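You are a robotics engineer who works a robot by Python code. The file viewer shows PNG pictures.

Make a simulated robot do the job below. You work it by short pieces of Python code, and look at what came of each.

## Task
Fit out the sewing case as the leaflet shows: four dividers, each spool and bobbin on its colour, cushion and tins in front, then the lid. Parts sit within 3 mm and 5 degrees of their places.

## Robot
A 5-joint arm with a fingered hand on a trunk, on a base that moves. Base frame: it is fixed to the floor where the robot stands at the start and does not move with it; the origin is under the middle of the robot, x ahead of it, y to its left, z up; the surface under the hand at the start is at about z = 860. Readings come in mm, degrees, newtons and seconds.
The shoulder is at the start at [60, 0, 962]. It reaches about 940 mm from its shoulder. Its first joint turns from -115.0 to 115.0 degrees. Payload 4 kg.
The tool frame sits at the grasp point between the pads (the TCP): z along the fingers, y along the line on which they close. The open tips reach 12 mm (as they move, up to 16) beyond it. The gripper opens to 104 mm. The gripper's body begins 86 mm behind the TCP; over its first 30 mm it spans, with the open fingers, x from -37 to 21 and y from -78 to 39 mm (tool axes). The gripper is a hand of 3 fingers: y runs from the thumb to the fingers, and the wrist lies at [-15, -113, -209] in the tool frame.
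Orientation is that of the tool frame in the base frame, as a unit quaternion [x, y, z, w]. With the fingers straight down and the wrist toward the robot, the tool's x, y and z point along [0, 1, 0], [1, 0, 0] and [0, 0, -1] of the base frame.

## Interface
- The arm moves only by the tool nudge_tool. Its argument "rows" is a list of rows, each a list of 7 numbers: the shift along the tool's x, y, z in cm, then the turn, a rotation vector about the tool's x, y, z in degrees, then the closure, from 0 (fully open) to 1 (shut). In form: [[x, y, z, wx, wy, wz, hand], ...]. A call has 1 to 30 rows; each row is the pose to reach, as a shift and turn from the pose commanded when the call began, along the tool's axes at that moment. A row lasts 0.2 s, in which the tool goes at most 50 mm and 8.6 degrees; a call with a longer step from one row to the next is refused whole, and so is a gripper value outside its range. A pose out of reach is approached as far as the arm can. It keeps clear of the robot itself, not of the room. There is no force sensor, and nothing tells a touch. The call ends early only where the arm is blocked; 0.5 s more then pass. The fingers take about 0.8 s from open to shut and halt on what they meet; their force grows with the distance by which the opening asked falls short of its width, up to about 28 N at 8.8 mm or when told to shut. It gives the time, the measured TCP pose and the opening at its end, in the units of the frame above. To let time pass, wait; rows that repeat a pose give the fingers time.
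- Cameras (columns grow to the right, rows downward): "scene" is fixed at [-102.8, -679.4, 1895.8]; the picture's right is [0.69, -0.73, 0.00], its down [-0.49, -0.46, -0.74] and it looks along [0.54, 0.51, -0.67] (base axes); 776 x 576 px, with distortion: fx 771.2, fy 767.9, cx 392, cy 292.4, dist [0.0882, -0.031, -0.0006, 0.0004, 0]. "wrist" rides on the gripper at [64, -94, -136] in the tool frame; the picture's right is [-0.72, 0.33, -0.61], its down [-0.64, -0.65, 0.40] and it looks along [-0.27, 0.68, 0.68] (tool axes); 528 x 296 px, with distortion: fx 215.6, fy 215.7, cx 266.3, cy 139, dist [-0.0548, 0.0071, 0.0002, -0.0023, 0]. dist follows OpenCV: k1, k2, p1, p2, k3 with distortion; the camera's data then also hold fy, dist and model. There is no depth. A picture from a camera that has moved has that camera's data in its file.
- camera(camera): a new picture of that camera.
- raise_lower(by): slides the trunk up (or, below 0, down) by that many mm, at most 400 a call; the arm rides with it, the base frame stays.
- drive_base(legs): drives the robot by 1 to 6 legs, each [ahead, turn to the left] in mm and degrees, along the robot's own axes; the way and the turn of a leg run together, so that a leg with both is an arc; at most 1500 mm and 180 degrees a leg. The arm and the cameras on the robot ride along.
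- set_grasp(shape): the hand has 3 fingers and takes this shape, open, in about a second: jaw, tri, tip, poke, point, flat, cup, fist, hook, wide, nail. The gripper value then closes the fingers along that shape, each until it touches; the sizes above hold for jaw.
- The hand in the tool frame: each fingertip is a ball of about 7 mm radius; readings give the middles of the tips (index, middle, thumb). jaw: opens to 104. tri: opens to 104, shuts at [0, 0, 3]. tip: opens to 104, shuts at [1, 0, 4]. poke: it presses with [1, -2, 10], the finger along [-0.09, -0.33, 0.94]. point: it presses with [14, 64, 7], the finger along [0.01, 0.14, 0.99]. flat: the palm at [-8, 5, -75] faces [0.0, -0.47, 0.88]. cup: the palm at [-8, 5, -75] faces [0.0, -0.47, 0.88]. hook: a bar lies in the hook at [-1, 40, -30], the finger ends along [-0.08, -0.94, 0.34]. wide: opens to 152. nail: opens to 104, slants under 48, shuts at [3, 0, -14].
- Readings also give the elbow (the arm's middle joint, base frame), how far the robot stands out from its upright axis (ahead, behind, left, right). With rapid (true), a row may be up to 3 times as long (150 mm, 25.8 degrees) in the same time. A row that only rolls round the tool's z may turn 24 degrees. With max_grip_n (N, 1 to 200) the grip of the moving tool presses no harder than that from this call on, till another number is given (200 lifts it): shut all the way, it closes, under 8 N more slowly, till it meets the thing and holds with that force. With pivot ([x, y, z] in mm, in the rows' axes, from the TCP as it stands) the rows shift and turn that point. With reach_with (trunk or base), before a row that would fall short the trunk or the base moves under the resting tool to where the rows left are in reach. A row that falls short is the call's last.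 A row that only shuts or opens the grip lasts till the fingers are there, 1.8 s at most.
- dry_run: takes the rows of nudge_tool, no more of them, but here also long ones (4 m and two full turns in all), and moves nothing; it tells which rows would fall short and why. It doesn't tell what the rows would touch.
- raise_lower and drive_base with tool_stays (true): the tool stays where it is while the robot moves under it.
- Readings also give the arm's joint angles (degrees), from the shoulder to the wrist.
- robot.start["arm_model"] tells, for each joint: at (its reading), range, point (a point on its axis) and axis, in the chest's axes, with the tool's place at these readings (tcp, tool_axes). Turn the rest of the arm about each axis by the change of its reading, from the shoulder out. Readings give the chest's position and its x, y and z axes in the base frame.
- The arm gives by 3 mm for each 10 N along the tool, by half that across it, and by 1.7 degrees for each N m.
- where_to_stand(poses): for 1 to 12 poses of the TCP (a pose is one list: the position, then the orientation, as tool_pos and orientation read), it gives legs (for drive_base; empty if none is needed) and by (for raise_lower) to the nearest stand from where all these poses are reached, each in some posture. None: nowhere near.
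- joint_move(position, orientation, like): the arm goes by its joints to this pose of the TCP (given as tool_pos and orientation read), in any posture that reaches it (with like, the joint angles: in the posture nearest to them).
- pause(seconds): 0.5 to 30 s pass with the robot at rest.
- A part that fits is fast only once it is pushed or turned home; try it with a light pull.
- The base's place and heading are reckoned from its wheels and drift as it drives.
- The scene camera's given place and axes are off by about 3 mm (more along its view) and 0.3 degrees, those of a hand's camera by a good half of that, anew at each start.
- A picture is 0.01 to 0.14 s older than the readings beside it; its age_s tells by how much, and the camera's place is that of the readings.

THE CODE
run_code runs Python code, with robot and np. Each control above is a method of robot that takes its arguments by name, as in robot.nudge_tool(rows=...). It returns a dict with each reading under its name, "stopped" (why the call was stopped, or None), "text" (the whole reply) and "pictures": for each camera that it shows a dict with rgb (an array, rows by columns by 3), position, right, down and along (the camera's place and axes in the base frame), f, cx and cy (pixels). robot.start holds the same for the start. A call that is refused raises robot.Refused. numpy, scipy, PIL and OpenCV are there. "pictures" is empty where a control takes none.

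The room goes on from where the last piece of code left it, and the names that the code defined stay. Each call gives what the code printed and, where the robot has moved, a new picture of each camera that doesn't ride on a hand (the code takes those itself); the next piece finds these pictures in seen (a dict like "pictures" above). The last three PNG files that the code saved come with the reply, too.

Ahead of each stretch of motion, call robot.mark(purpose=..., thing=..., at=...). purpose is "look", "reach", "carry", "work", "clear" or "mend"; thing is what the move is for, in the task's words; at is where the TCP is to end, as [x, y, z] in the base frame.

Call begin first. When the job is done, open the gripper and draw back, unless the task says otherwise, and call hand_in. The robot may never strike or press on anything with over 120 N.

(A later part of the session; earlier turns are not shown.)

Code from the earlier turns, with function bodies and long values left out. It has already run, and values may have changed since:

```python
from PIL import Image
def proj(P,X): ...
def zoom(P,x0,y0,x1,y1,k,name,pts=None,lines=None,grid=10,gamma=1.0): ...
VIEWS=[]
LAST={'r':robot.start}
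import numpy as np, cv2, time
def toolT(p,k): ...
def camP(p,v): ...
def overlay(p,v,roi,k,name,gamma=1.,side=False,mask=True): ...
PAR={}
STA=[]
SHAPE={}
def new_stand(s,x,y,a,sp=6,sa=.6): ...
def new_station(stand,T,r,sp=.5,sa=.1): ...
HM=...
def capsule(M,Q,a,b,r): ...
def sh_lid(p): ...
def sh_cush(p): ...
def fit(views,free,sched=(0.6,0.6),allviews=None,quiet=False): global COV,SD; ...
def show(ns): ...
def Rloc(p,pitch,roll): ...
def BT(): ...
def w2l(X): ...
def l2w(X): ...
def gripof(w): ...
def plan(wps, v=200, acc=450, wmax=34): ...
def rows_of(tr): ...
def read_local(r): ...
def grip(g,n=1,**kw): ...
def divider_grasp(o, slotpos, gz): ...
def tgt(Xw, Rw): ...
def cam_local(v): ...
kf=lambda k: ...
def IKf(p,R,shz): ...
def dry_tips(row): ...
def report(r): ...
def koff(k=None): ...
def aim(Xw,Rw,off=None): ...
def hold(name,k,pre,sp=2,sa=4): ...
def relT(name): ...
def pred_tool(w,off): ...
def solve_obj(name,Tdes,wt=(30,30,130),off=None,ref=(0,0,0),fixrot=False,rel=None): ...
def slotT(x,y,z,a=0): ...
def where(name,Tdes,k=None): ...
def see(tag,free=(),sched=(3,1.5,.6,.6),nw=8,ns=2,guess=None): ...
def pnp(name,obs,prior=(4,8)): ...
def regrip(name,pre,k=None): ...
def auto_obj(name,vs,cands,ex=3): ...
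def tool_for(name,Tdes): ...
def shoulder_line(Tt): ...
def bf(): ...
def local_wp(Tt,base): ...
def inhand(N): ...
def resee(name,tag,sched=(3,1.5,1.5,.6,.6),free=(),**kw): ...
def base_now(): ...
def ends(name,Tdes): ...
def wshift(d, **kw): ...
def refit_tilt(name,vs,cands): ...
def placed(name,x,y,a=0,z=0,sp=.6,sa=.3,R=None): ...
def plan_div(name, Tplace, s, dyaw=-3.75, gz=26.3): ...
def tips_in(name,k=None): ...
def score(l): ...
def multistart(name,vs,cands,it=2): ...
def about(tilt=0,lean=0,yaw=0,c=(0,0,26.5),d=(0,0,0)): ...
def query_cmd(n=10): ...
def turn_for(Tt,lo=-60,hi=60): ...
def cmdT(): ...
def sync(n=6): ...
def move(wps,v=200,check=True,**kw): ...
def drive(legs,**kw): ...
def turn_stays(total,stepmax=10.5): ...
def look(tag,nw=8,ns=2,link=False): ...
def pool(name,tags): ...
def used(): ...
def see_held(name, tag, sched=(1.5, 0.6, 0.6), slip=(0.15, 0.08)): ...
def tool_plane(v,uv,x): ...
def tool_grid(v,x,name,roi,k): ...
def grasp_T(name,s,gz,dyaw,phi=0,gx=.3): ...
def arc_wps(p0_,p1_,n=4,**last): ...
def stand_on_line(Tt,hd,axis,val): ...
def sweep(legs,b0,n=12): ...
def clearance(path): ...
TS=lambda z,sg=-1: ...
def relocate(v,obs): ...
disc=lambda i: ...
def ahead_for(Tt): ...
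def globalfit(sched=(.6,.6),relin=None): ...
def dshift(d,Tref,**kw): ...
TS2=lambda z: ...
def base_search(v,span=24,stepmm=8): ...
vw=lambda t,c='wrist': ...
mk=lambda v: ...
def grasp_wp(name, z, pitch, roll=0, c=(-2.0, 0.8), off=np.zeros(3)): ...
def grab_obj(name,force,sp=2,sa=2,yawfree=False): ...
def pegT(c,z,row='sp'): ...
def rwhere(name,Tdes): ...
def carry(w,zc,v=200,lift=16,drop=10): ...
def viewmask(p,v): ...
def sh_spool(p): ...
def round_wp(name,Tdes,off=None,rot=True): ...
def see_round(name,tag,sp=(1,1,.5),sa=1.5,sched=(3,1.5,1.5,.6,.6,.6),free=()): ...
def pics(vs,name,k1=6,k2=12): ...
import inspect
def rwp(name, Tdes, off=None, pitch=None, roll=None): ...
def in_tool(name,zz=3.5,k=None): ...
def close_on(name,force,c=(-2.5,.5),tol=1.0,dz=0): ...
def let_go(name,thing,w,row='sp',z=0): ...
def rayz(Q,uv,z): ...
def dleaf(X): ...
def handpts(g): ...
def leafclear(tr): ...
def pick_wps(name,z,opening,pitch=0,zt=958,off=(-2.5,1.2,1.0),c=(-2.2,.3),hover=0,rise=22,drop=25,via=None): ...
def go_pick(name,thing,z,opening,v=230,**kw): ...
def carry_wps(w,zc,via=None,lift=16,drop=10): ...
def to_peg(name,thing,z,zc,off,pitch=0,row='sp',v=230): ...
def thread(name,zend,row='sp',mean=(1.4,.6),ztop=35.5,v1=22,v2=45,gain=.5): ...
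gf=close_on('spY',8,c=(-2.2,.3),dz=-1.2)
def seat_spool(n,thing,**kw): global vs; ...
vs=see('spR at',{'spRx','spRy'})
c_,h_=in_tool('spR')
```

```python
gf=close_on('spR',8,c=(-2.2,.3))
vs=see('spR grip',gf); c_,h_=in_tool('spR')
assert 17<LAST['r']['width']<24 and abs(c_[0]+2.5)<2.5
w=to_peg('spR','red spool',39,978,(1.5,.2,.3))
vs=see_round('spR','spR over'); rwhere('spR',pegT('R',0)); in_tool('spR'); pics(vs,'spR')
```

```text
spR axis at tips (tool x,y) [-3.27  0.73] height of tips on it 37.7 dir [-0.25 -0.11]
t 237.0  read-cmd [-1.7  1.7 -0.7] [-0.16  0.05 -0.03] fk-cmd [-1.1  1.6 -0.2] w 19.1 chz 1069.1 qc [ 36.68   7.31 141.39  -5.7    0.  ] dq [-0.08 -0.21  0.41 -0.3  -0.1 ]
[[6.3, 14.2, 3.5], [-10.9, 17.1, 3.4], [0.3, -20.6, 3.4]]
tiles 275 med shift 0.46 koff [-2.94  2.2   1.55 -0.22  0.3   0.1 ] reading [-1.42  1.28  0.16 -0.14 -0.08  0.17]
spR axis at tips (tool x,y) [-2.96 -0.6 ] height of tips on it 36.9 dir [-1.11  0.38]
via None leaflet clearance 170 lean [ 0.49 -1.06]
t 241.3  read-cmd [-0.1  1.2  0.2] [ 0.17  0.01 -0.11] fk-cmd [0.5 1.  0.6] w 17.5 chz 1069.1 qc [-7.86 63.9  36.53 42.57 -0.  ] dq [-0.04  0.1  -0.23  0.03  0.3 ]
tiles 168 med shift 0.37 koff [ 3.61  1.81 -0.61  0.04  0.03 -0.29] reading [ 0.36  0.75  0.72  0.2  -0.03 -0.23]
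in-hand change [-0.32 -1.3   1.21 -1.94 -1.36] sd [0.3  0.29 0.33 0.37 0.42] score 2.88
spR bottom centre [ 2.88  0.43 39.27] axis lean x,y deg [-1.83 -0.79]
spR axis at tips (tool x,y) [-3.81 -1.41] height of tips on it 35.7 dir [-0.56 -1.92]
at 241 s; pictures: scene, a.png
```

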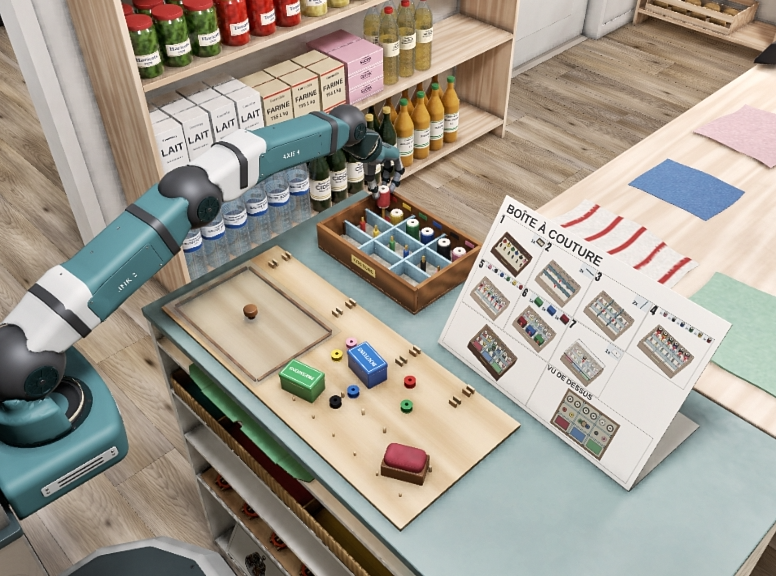

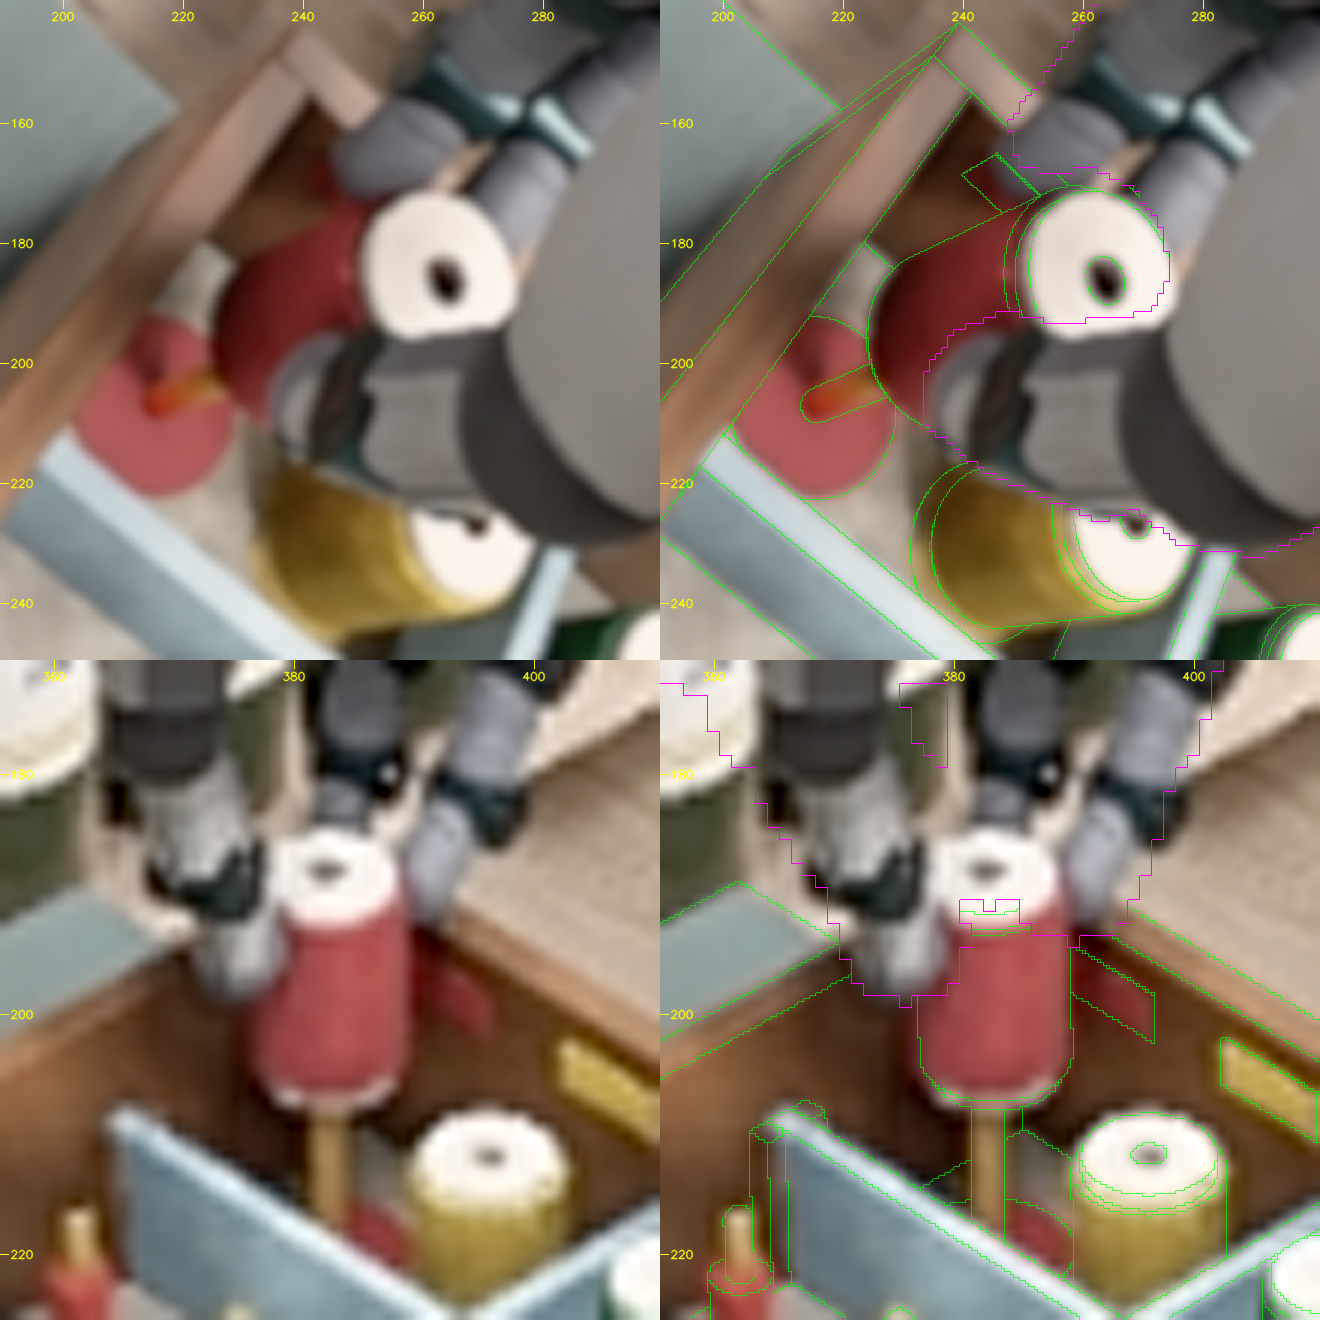

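```python
seat_spool('spR','red spool',gain=.4)
```

```text
spR axis at tips (tool x,y) [-3.81 -1.41] height of tips on it 35.7 dir [-0.56 -1.92]
correction [-2.    0.06]
t 242.4  read-cmd [-1.3  0.4  1.3] [ 0.19 -0.16 -0.13] fk-cmd [-1.   0.5  1.7] w 17.5 chz 1069.2 qc [-7.87 63.94 39.66 39.4   0.  ] dq [-0.03 -0.64  1.04 -0.6   0.3 ]
tiles 175 med shift 0.38 koff [ 2.17  1.22  0.09  0.05 -0.02 -0.33] reading [-1.01  0.44  1.66  0.17 -0.14 -0.27]
in-hand change [ 0.3  -0.21  0.39 -0.73 -0.32] sd [0.26 0.36 0.49 0.46 0.35] score 2.81
spR bottom centre [-0.19  0.03 20.58] axis lean x,y deg [-2.64 -0.53]
spR axis at tips (tool x,y) [-3.56 -1.49] height of tips on it 35.3 dir [-0.23 -2.65]
t 243.8  read-cmd [-2.6 -0.1  0.5] [ 0.18 -0.13 -0.13] fk-cmd [-2.7  0.3 -0.2] w 25.8 chz 1069.1 qc [-7.87 63.94 39.65 39.41  0.  ] dq [-0.03 -0.94  1.85 -0.91  0.3 ]
[[5.7, 18.6, 5.0], [-10.1, 21.0, 3.2], [-0.4, -24.1, 4.0]]
tiles 177 med shift 0.37 koff [ 0.47  0.41  0.27  0.07  0.03 -0.29] reading [-2.67 -0.29  0.25  0.18 -0.05 -0.24]
pspR_0 0.26(0.44), pspR_1 0.76(0.40), pspR_2 0.41(0.31), pspR_3 0.54(0.53), pspR_4 -0.01(0.52), pspR_5 0.01(0.98)
score 2.85
at 244 s; pictures: scene, a.png
```

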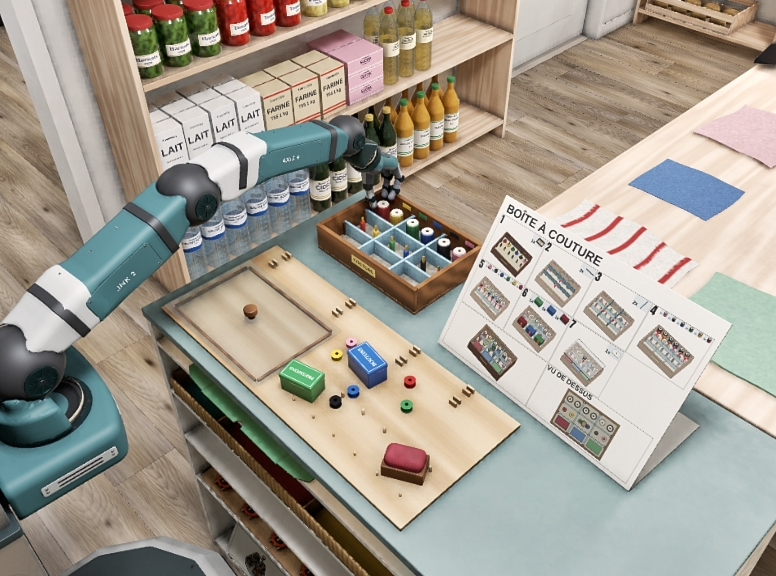

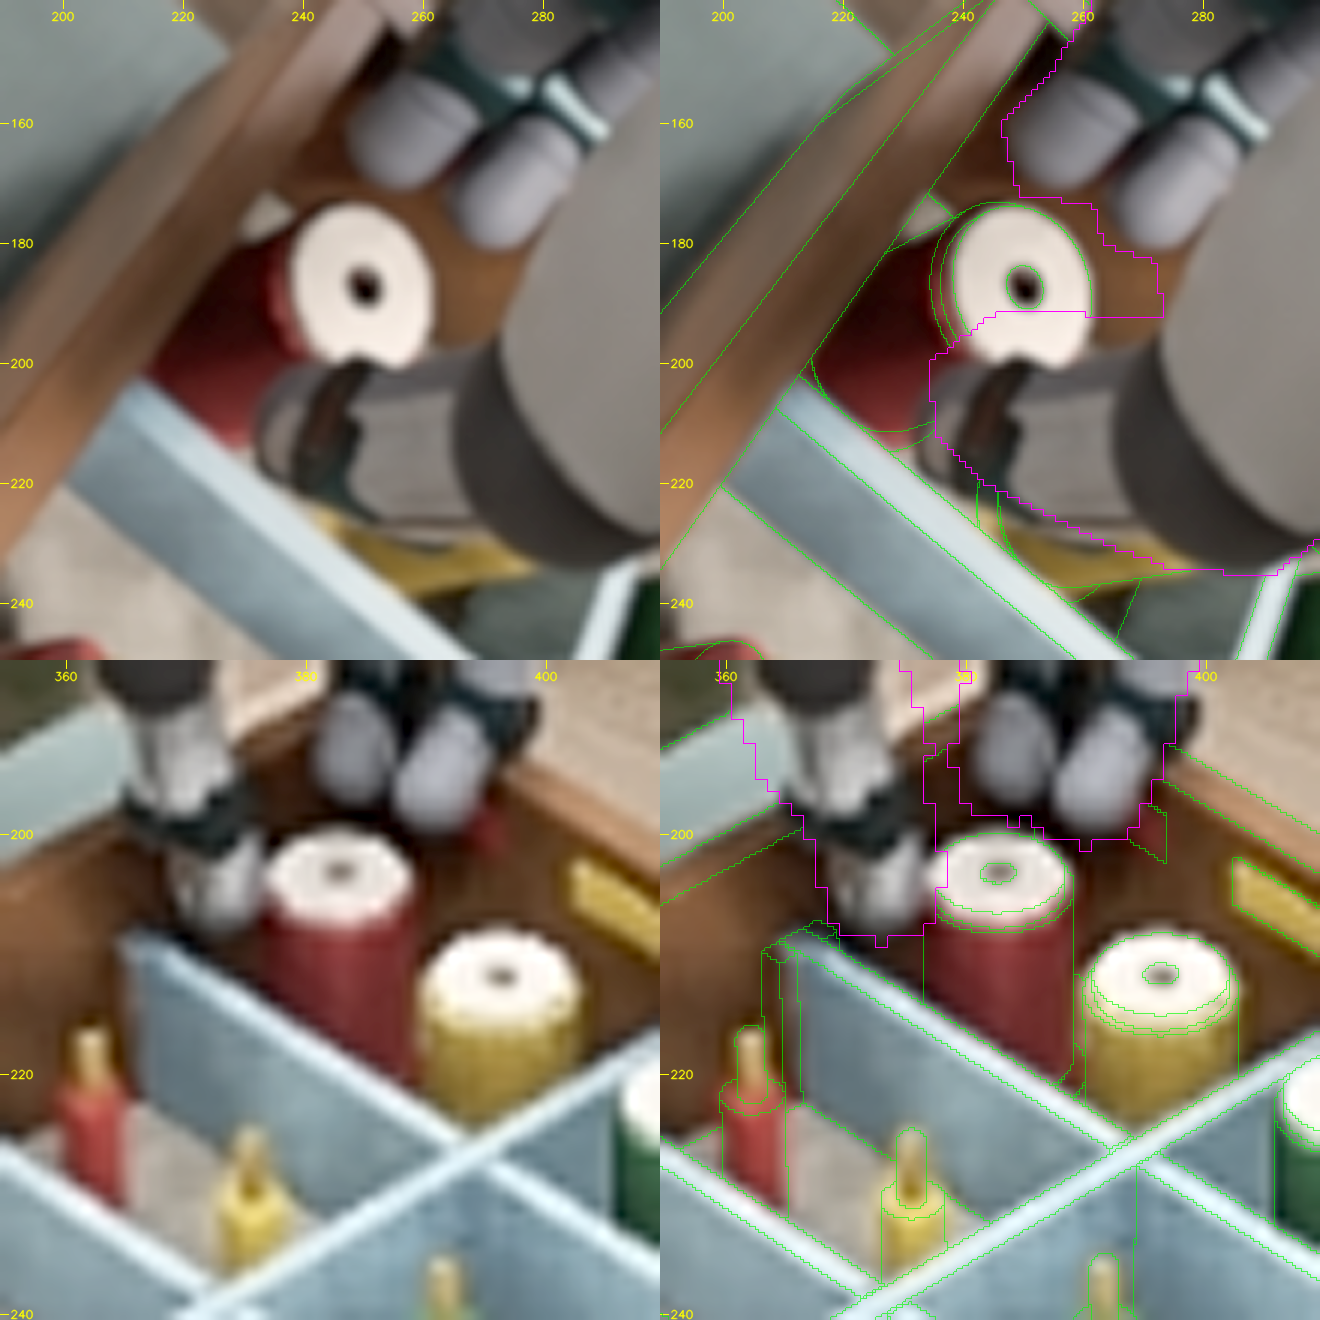

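```python
def toolgrid(v,x0,name,k=9,half=48):
    T=toolT(PAR,v['k']); Q=camP(PAR,v); W=lambda p:proj(Q,T[:3,:3]@np.array(p,float)+T[:3,3])
    L=[]
    for y in range(-70,81,10): L.append((np.array([W([x0,y,z]) for z in range(-66,15,10)]),(255,0,0) if y==0 else (0,255,0)))
    for z in range(-66,15,10): L.append((np.array([W([x0,y,z]) for y in range(-70,81,10)]),(255,0,0) if z==4 else (0,255,0)))
    u=W([0,0,-25]); a=zoom(v['P'],u[0]-half,u[1]-half*.7,u[0]+half,u[1]+half*.7,k,None,grid=0,gamma=.7); b=zoom(v['P'],u[0]-half,u[1]-half*.7,u[0]+half,u[1]+half*.7,k,None,lines=L,grid=0,gamma=.7)
    c=(a*.6+b*.4).astype(np.uint8); d=T[:3,:3].T@(T[:3,3]-Q['position']); print(v['tag'],'view dir in tool',(d/np.linalg.norm(d)).round(2),STA[v['k']]['r']['fingertips'])
    if name: Image.fromarray(c).save(name)
    return c
toolgrid(vw('spB at','scene'),0,'a.png',k=14); toolgrid(vw('spB grip','scene'),0,'b.png',k=14)
print([ (v['tag'],STA[v['k']]['r']['width']) for v in VIEWS if v['cam']=='scene' and 'k' in v and v['k'] is not None and v['k']<len(STA)][:70])
print(SHAPE['boK'](PAR)); print(SHAPE['TG'](PAR)); print(SHAPE['CU'](PAR))
```

```text
spB at view dir in tool [0.6  0.05 0.8 ] [[5.1, 26.4, 4.1], [-11.4, 26.9, 4.1], [0.8, -27.7, 3.0]]
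spB grip view dir in tool [0.6  0.04 0.79] [[6.1, 17.1, 4.1], [-11.5, 17.9, 3.8], [0.2, -19.8, 2.7]]
[('start', 103.4), ('s1', 103.4), ('L2 hover', 20.2), ('L2 at grasp', 26.0), ('L2 gripped', 3.7), ('L2 over case', 2.8), ('L2 eased', 1.6), ('L2 firm', 0.1), ('L2 stand2', 0.1), ('L2 settle', 0.1), ('L2 stand3', 0.1), ('L2 rim', 0.1), ('L2 in', 0.1), ('L2 ribs', 0.1), ('L2 slot', 0.1), ('L2 slot2', 0.1), ('L2 slot3', 0.1), ('L2 home', 0.2), ('L2 left', 13.0), ('L1 hover', 24.8), ('L1 over', 0.6), ('L1 turned', 0.6), ('L1 turned2', 0.8), ('L1 rim', 0.8), ('L1 in', 0.7), ('L1 ribs', 0.7), ('L1 slot', 0.7), ('L1 slot2', 0.7), ('L1 home', 0.8), ('S stand', 12.7), ('S1 lifted', 0.8), ('S1 stand', 0.8), ('S1 rim', 0.8), ('S1 in', 0.8), ('S1 ribs', 1.0), ('S1 ribs2', 1.0), ('S1 slot', 1.0), ('S1 slot2', 0.9), ('S1 home', 0.7), ('S1 left', 10.7), ('S2 stand2', 3.5), ('S2 rim', 3.5), ('S2 in', 3.5), ('S2 in2', 3.5), ('S2 in3', 3.5), ('S2 ribs', 3.5), ('S2 slot', 3.5), ('S2 slot2', 3.5), ('S2 left', 10.7), ('spP hover', 39.8), ('spP grip', 21.2), ('spP over', 21.5), ('spP3', 21.1), ('spP4', 21.1), ('spP5', 21.1), ('spP6', 26.0), ('spK at', 38.3), ('spK grip', 19.6), ('spK over', 19.6), ('spK on', 18.7), ('spK home', 24.1), ('spB at', 37.8), ('spB grip', 19.9), ('spB over', 21.3), ('spB on', 21.7), ('spB home', 27.0), ('spG at', 40.3), ('spG grip', 19.2), ('spG over', 18.4), ('spG on', 18.4)]
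[('cyl', array([10.429269  , 10.429269  ,  0.42758449]), array([0.        , 0.        , 0.42758449]), None), ('cyl', array([9.29591897, 9.29591897, 5.80374545]), array([0.        , 0.        , 5.80374545]), None), ('cyl', array([10.429269  , 10.429269  ,  0.42758449]), array([ 0.        ,  0.        , 11.27990642]), None), ('cyl', array([2.88032592, 2.88032592, 0.525     ]), array([ 0.        ,  0.        , 11.23249091]), None)]
[('box', array([19.62311315, 32.67159951, 20.67914817]), array([ 0.        ,  0.        , 20.67914817]), None), ('box', array([20.52436387, 33.57285023,  5.25954976]), array([ 0.        ,  0.        , 37.09874658]), None), ('box', array([18.02043391, 31.2063886 ,  0.515     ]), array([ 0.        ,  0.        , 41.87329634]), None), ('box', array([16.62043391, 29.8063886 ,  0.53      ]), array([ 0.        ,  0.        , 41.88829634]), None)]
[('box', array([20.53793895, 33.71885254, 11.87369929]), array([ 0.        ,  0.        , 11.87369929]), None)]
at 244 s; pictures: a.png, b.png
```

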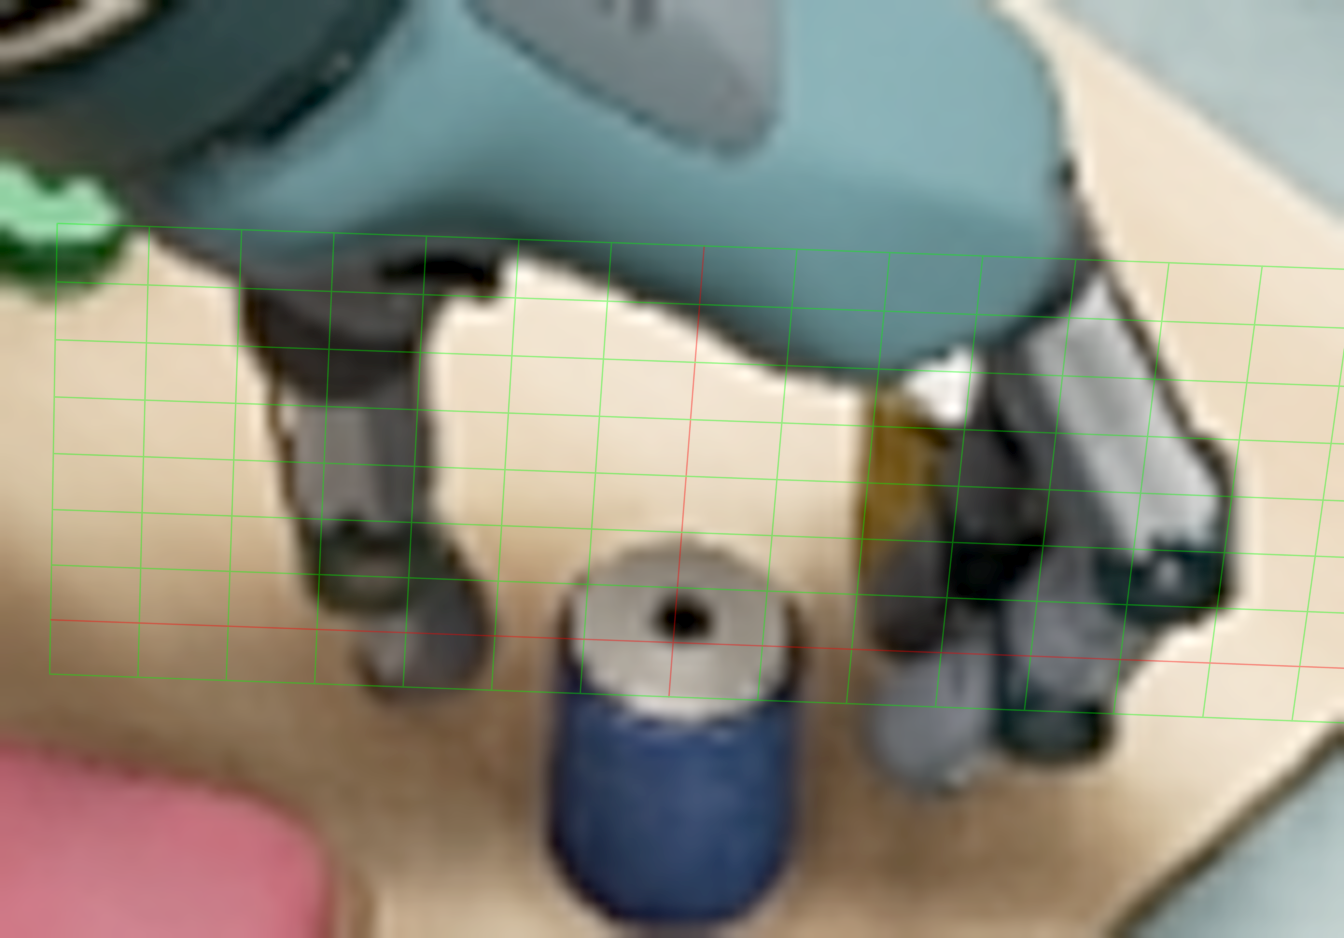

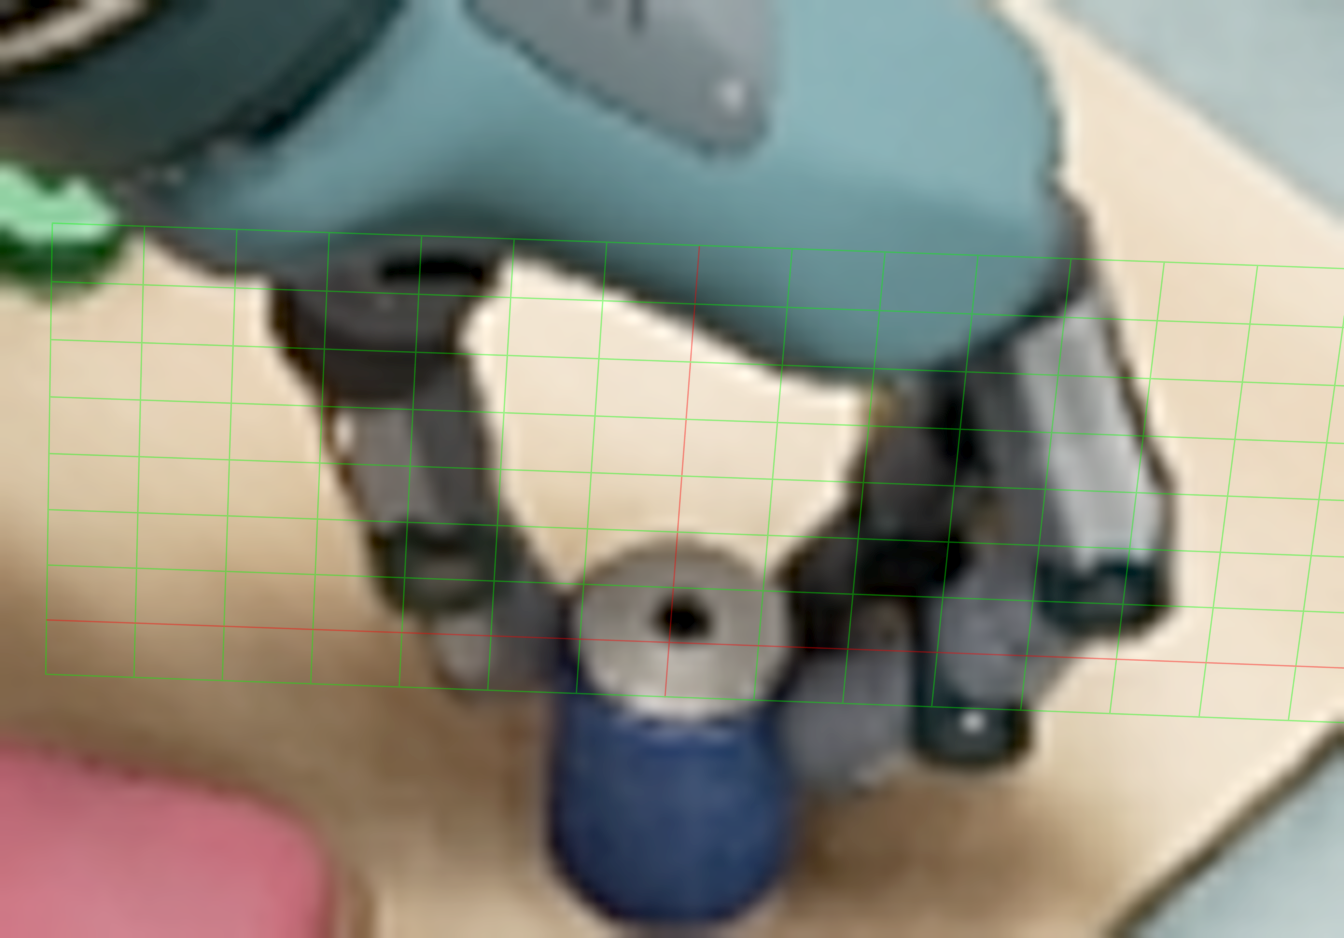

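```python
outs=[]
for tag in ('spR at','spG at','spK at'):
    v=vw(tag); Q=camP(PAR,v); u=proj(Q,np.array([468,-35,PAR['zb']+5])); print(tag,u)
    outs.append(zoom(v['P'],u[0]-50,u[1]-45,u[0]+50,u[1]+45,6,None,grid=10,gamma=.8)[:540,:600])
h=min(o.shape[0] for o in outs); Image.fromarray(np.concatenate([o[:h] for o in outs],1)).save('a.png')
v=vw('spR home','scene'); zoom(v['P'],290,335,425,450,11,'b.png',grid=10,gamma=.9);
```

```text
spR at [220.27359009 129.40295933]
spG at [167.88006057 211.8265967 ]
spK at [144.05228004 127.62580843]
at 244 s; pictures: a.png, b.png
```

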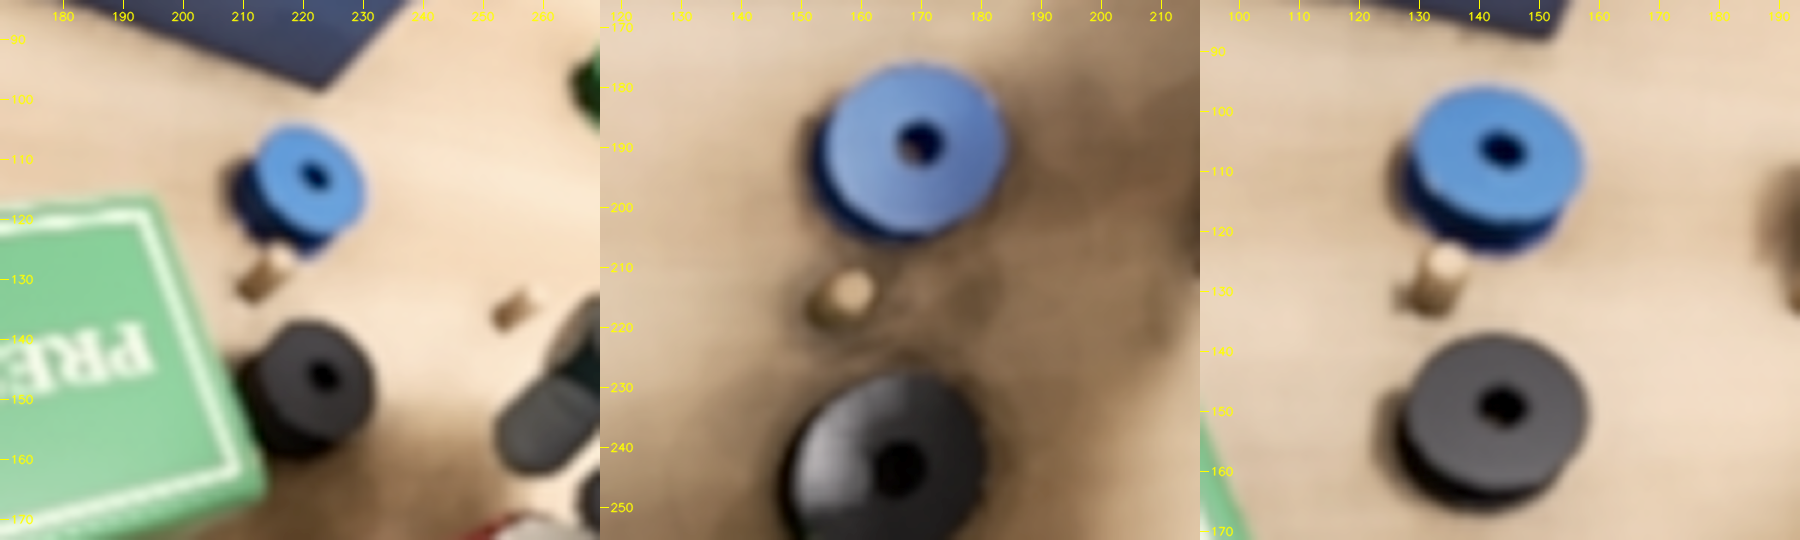

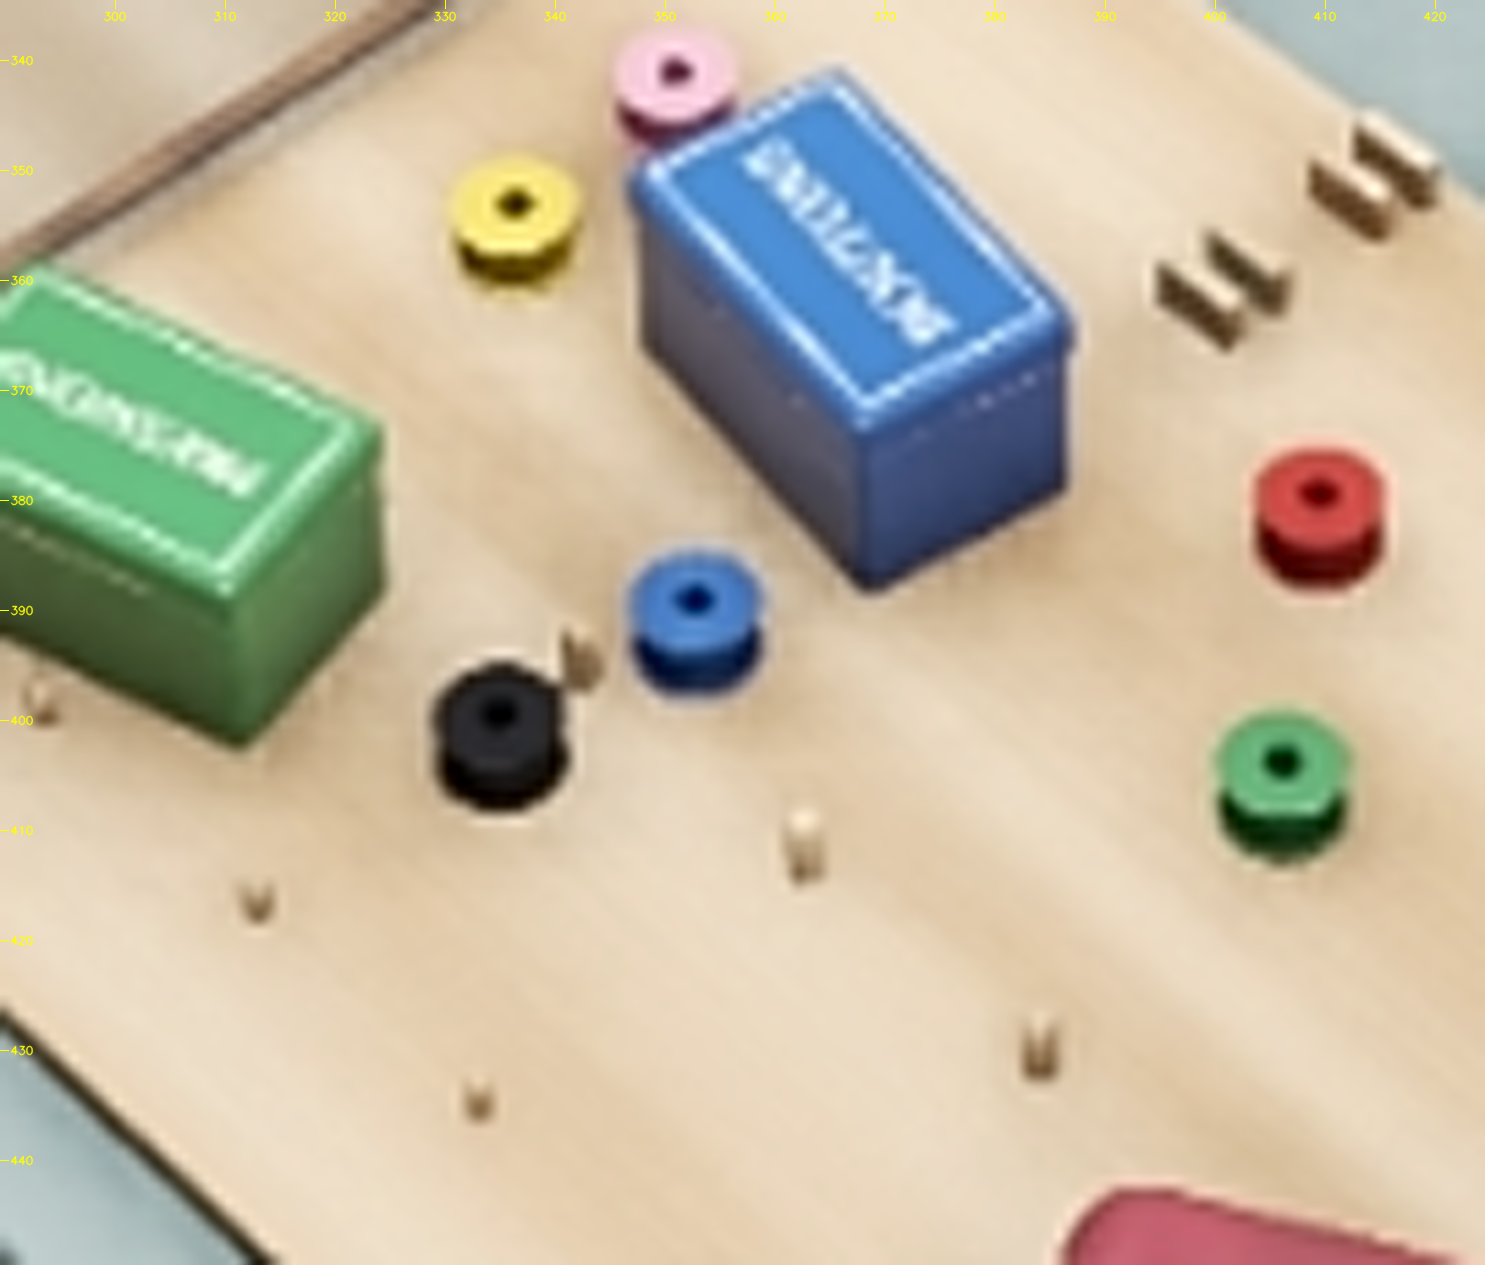

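```python
def ray(Q,uv):
    u=cv2.undistortPoints(np.array([[uv]],float),np.array([[Q['f'],0,Q['cx']],[0,Q['fy'],Q['cy']],[0,0,1]]),np.array(Q['dist'],float))[0,0]
    d=np.array(Q['right'])*u[0]+np.array(Q['down'])*u[1]+np.array(Q['along']); return np.array(Q['position']),d/np.linalg.norm(d)
def tri(obs):
    A=np.zeros((3,3)); b=np.zeros(3); rs=[ray(camP(PAR,v),uv) for v,uv in obs]
    for o,d in rs: M=np.eye(3)-np.outer(d,d); A+=M; b+=M@o
    X=np.linalg.solve(A,b); return (X-[0,0,PAR['zb']]).round(1),[round(float(np.linalg.norm(np.cross(X-o,d))),2) for o,d in rs]
print(tri([(vw('spR at'),(216,126.8)),(vw('spG at'),(158.3,213.9)),(vw('spK at'),(134.3,125.7))]))
sv=vw('spR home','scene')
print(tri([(vw('spR at'),(257.5,133.5)),(sv,(362.6,409))]))
Qs=camP(PAR,sv)
for uv in [(342.5,395.5),(362.7,413.3),(384,431.3),(313,417),(333,435),(293.5,399)]: print(uv,rayz(Qs,uv,PAR['zb']).round(1))
PINS=[]
```

```text
(array([466.8, -26.6,  11.7]), [0.12, 0.04, 0.13])
(array([463.9, -78.3,  10.5]), [0.55, 0.55])
(342.5, 395.5) [468.1 -25.7 868.4]
(362.7, 413.3) [464.  -78.6 868.4]
(384, 431.3) [ 461.  -130.7  868.4]
(313, 417) [402.  -22.8 868.4]
(333, 435) [398.9 -74.4 868.4]
(293.5, 399) [405.9  30.5 868.4]
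at 244 s; pictures: none, as the robot has not moved
```

```python
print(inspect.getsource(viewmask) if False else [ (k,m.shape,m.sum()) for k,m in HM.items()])
w=go_pick('boP','pink bobbin',9.5,31,off=(-1.8,1.0,1.2),zt=955,drop=22)
vs=see('boP at',{'boPx','boPy'}); c_,h_=in_tool('boP'); show(['boPx','boPy']); print(score(vs[0]['lin'])); pics(vs,'boP')
```

```text
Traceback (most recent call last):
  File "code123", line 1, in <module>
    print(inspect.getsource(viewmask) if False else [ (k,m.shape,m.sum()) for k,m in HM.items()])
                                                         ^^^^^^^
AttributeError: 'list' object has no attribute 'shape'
at 244 s; pictures: none, as the robot has not moved
```

```python
print(HM)
import dis; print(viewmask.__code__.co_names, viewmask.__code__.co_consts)
w=go_pick('boP','pink bobbin',9.5,31,off=(-1.8,1.0,1.2),zt=955,drop=22)
vs=see('boP at',{'boPx','boPy'}); c_,h_=in_tool('boP'); show(['boPx','boPy']); print(score(vs[0]['lin'])); pics(vs,'boP')
```

```text
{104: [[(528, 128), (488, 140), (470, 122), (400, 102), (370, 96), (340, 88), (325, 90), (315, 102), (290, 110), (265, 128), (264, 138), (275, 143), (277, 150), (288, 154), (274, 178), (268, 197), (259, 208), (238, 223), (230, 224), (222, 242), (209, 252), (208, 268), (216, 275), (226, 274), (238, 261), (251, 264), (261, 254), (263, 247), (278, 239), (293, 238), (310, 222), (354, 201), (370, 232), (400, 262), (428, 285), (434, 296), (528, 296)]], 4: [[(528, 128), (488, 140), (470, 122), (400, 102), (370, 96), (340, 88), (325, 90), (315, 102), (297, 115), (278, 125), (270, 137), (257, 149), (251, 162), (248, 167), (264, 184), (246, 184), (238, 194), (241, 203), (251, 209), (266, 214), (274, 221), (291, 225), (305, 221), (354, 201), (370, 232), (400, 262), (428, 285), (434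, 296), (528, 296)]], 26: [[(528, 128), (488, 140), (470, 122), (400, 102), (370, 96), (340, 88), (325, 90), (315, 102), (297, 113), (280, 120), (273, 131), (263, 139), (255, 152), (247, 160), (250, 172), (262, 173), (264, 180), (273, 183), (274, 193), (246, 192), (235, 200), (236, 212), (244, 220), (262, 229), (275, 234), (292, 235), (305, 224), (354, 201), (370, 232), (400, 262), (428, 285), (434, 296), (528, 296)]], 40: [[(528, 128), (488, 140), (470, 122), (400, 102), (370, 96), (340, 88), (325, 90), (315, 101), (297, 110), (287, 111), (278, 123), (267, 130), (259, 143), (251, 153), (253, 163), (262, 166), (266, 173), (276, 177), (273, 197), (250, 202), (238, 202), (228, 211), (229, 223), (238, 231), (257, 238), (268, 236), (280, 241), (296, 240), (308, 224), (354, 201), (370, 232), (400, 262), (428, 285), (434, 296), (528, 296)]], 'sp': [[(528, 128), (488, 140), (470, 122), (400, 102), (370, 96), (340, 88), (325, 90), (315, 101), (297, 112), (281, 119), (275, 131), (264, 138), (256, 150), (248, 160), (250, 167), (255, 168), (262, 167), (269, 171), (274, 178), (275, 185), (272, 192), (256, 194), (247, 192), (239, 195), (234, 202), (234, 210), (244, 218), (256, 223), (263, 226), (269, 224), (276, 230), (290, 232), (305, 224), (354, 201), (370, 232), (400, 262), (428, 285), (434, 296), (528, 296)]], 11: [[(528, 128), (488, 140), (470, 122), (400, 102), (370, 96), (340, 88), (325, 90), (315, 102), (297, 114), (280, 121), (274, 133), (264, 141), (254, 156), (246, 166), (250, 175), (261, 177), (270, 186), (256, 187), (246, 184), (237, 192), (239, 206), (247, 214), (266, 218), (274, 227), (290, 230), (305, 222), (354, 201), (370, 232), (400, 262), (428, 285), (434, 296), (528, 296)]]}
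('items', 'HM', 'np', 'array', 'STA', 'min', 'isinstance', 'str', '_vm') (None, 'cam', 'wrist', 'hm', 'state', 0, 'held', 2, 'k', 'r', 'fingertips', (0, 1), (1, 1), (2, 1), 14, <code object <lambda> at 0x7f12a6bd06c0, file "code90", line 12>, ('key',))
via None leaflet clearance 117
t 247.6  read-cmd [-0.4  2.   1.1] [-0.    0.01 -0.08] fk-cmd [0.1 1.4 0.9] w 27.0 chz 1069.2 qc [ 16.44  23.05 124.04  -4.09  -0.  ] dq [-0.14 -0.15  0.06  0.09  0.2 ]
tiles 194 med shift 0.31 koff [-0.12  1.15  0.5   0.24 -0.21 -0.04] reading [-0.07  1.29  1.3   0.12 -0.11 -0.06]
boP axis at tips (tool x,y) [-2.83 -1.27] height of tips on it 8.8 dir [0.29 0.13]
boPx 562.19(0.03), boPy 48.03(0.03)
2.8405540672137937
at 248 s; pictures: scene, a.png
```

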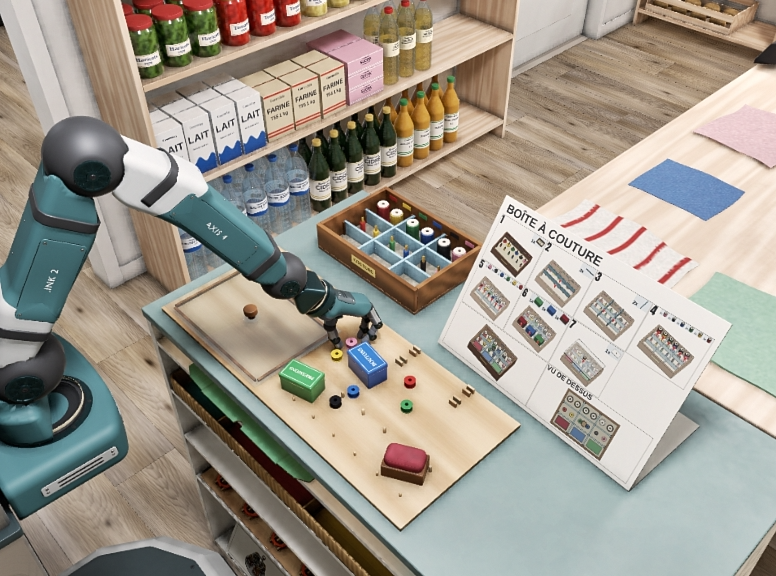

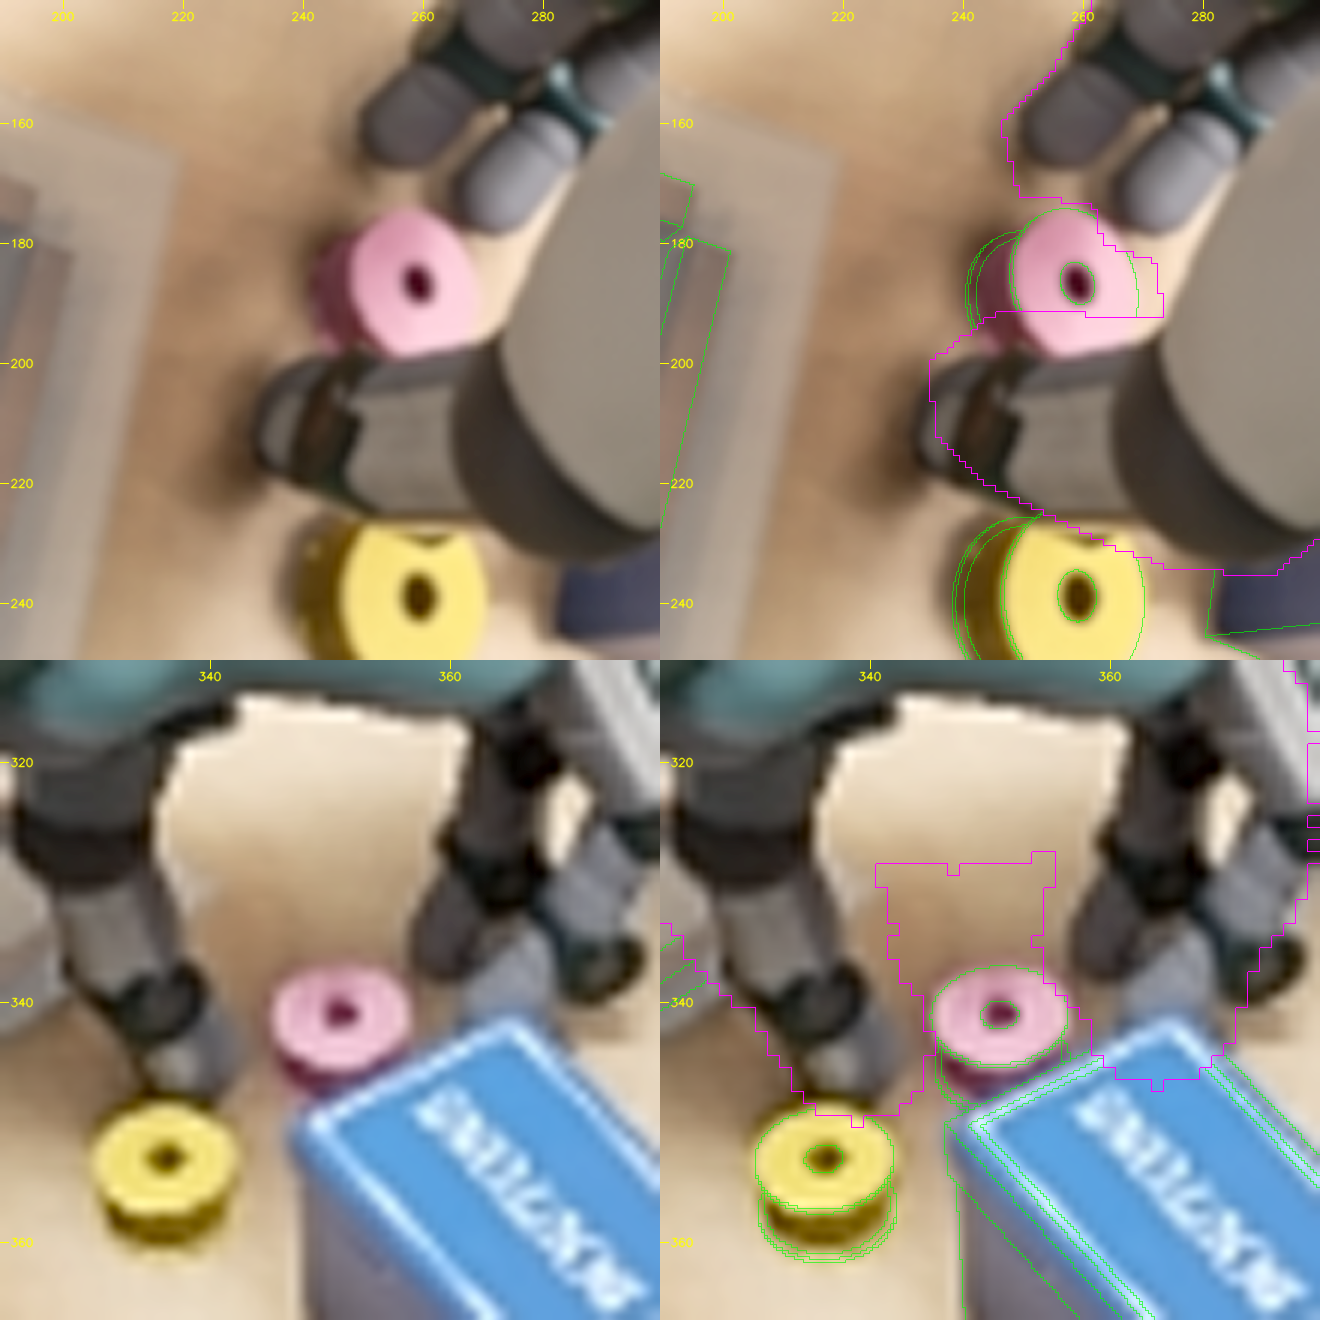

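```python
HM[28]=[[(528, 128), (488, 140), (470, 122), (400, 102), (370, 96), (340, 88), (325, 90), (315, 102), (297, 113), (280, 120), (273, 131), (263, 139), (255, 151), (248, 160), (250, 167), (258, 169), (264, 172), (266, 179), (276, 180), (272, 195), (256, 198), (245, 197), (236, 201), (231, 210), (233, 217), (244, 223), (262, 231), (275, 234), (292, 235), (305, 224), (354, 201), (370, 232), (400, 262), (428, 285), (434, 296), (528, 296)]]
HM['bo']=HM['sp']
gf=close_on('boP',6,c=(-2.3,.3),dz=.4)
vs=see('boP grip',gf); c_,h_=in_tool('boP'); print(score(vs[0]['lin']))
overlay(PAR,vs[0],(225,145,295,225),11,'a.png',gamma=.75,side=True);
```

```text
boP axis at tips (tool x,y) [-2.83 -1.27] height of tips on it 8.8 dir [0.29 0.13]
t 249.1  read-cmd [-1.2  1.2  1.6] [-0.01 -0.16 -0.02] fk-cmd [-0.5  1.3  0.8] w 12.7 chz 1069.1 qc [ 16.5   22.91 124.36  -4.27   0.  ] dq [-0.1  -0.21  0.24 -0.13  0.2 ]
[[5.7, 11.7, 3.8], [-11.1, 13.2, 3.8], [0.4, -16.4, 3.6]]
tiles 195 med shift 0.36 koff [-0.05  1.35  0.63  0.23 -0.3  -0.03] reading [-0.61  0.78  1.59  0.07 -0.19 -0.06]
boP axis at tips (tool x,y) [-1.9  -0.46] height of tips on it 8.9 dir [ 0.28 -0.3 ]
2.8687079485008447
at 249 s; pictures: scene, a.png
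```

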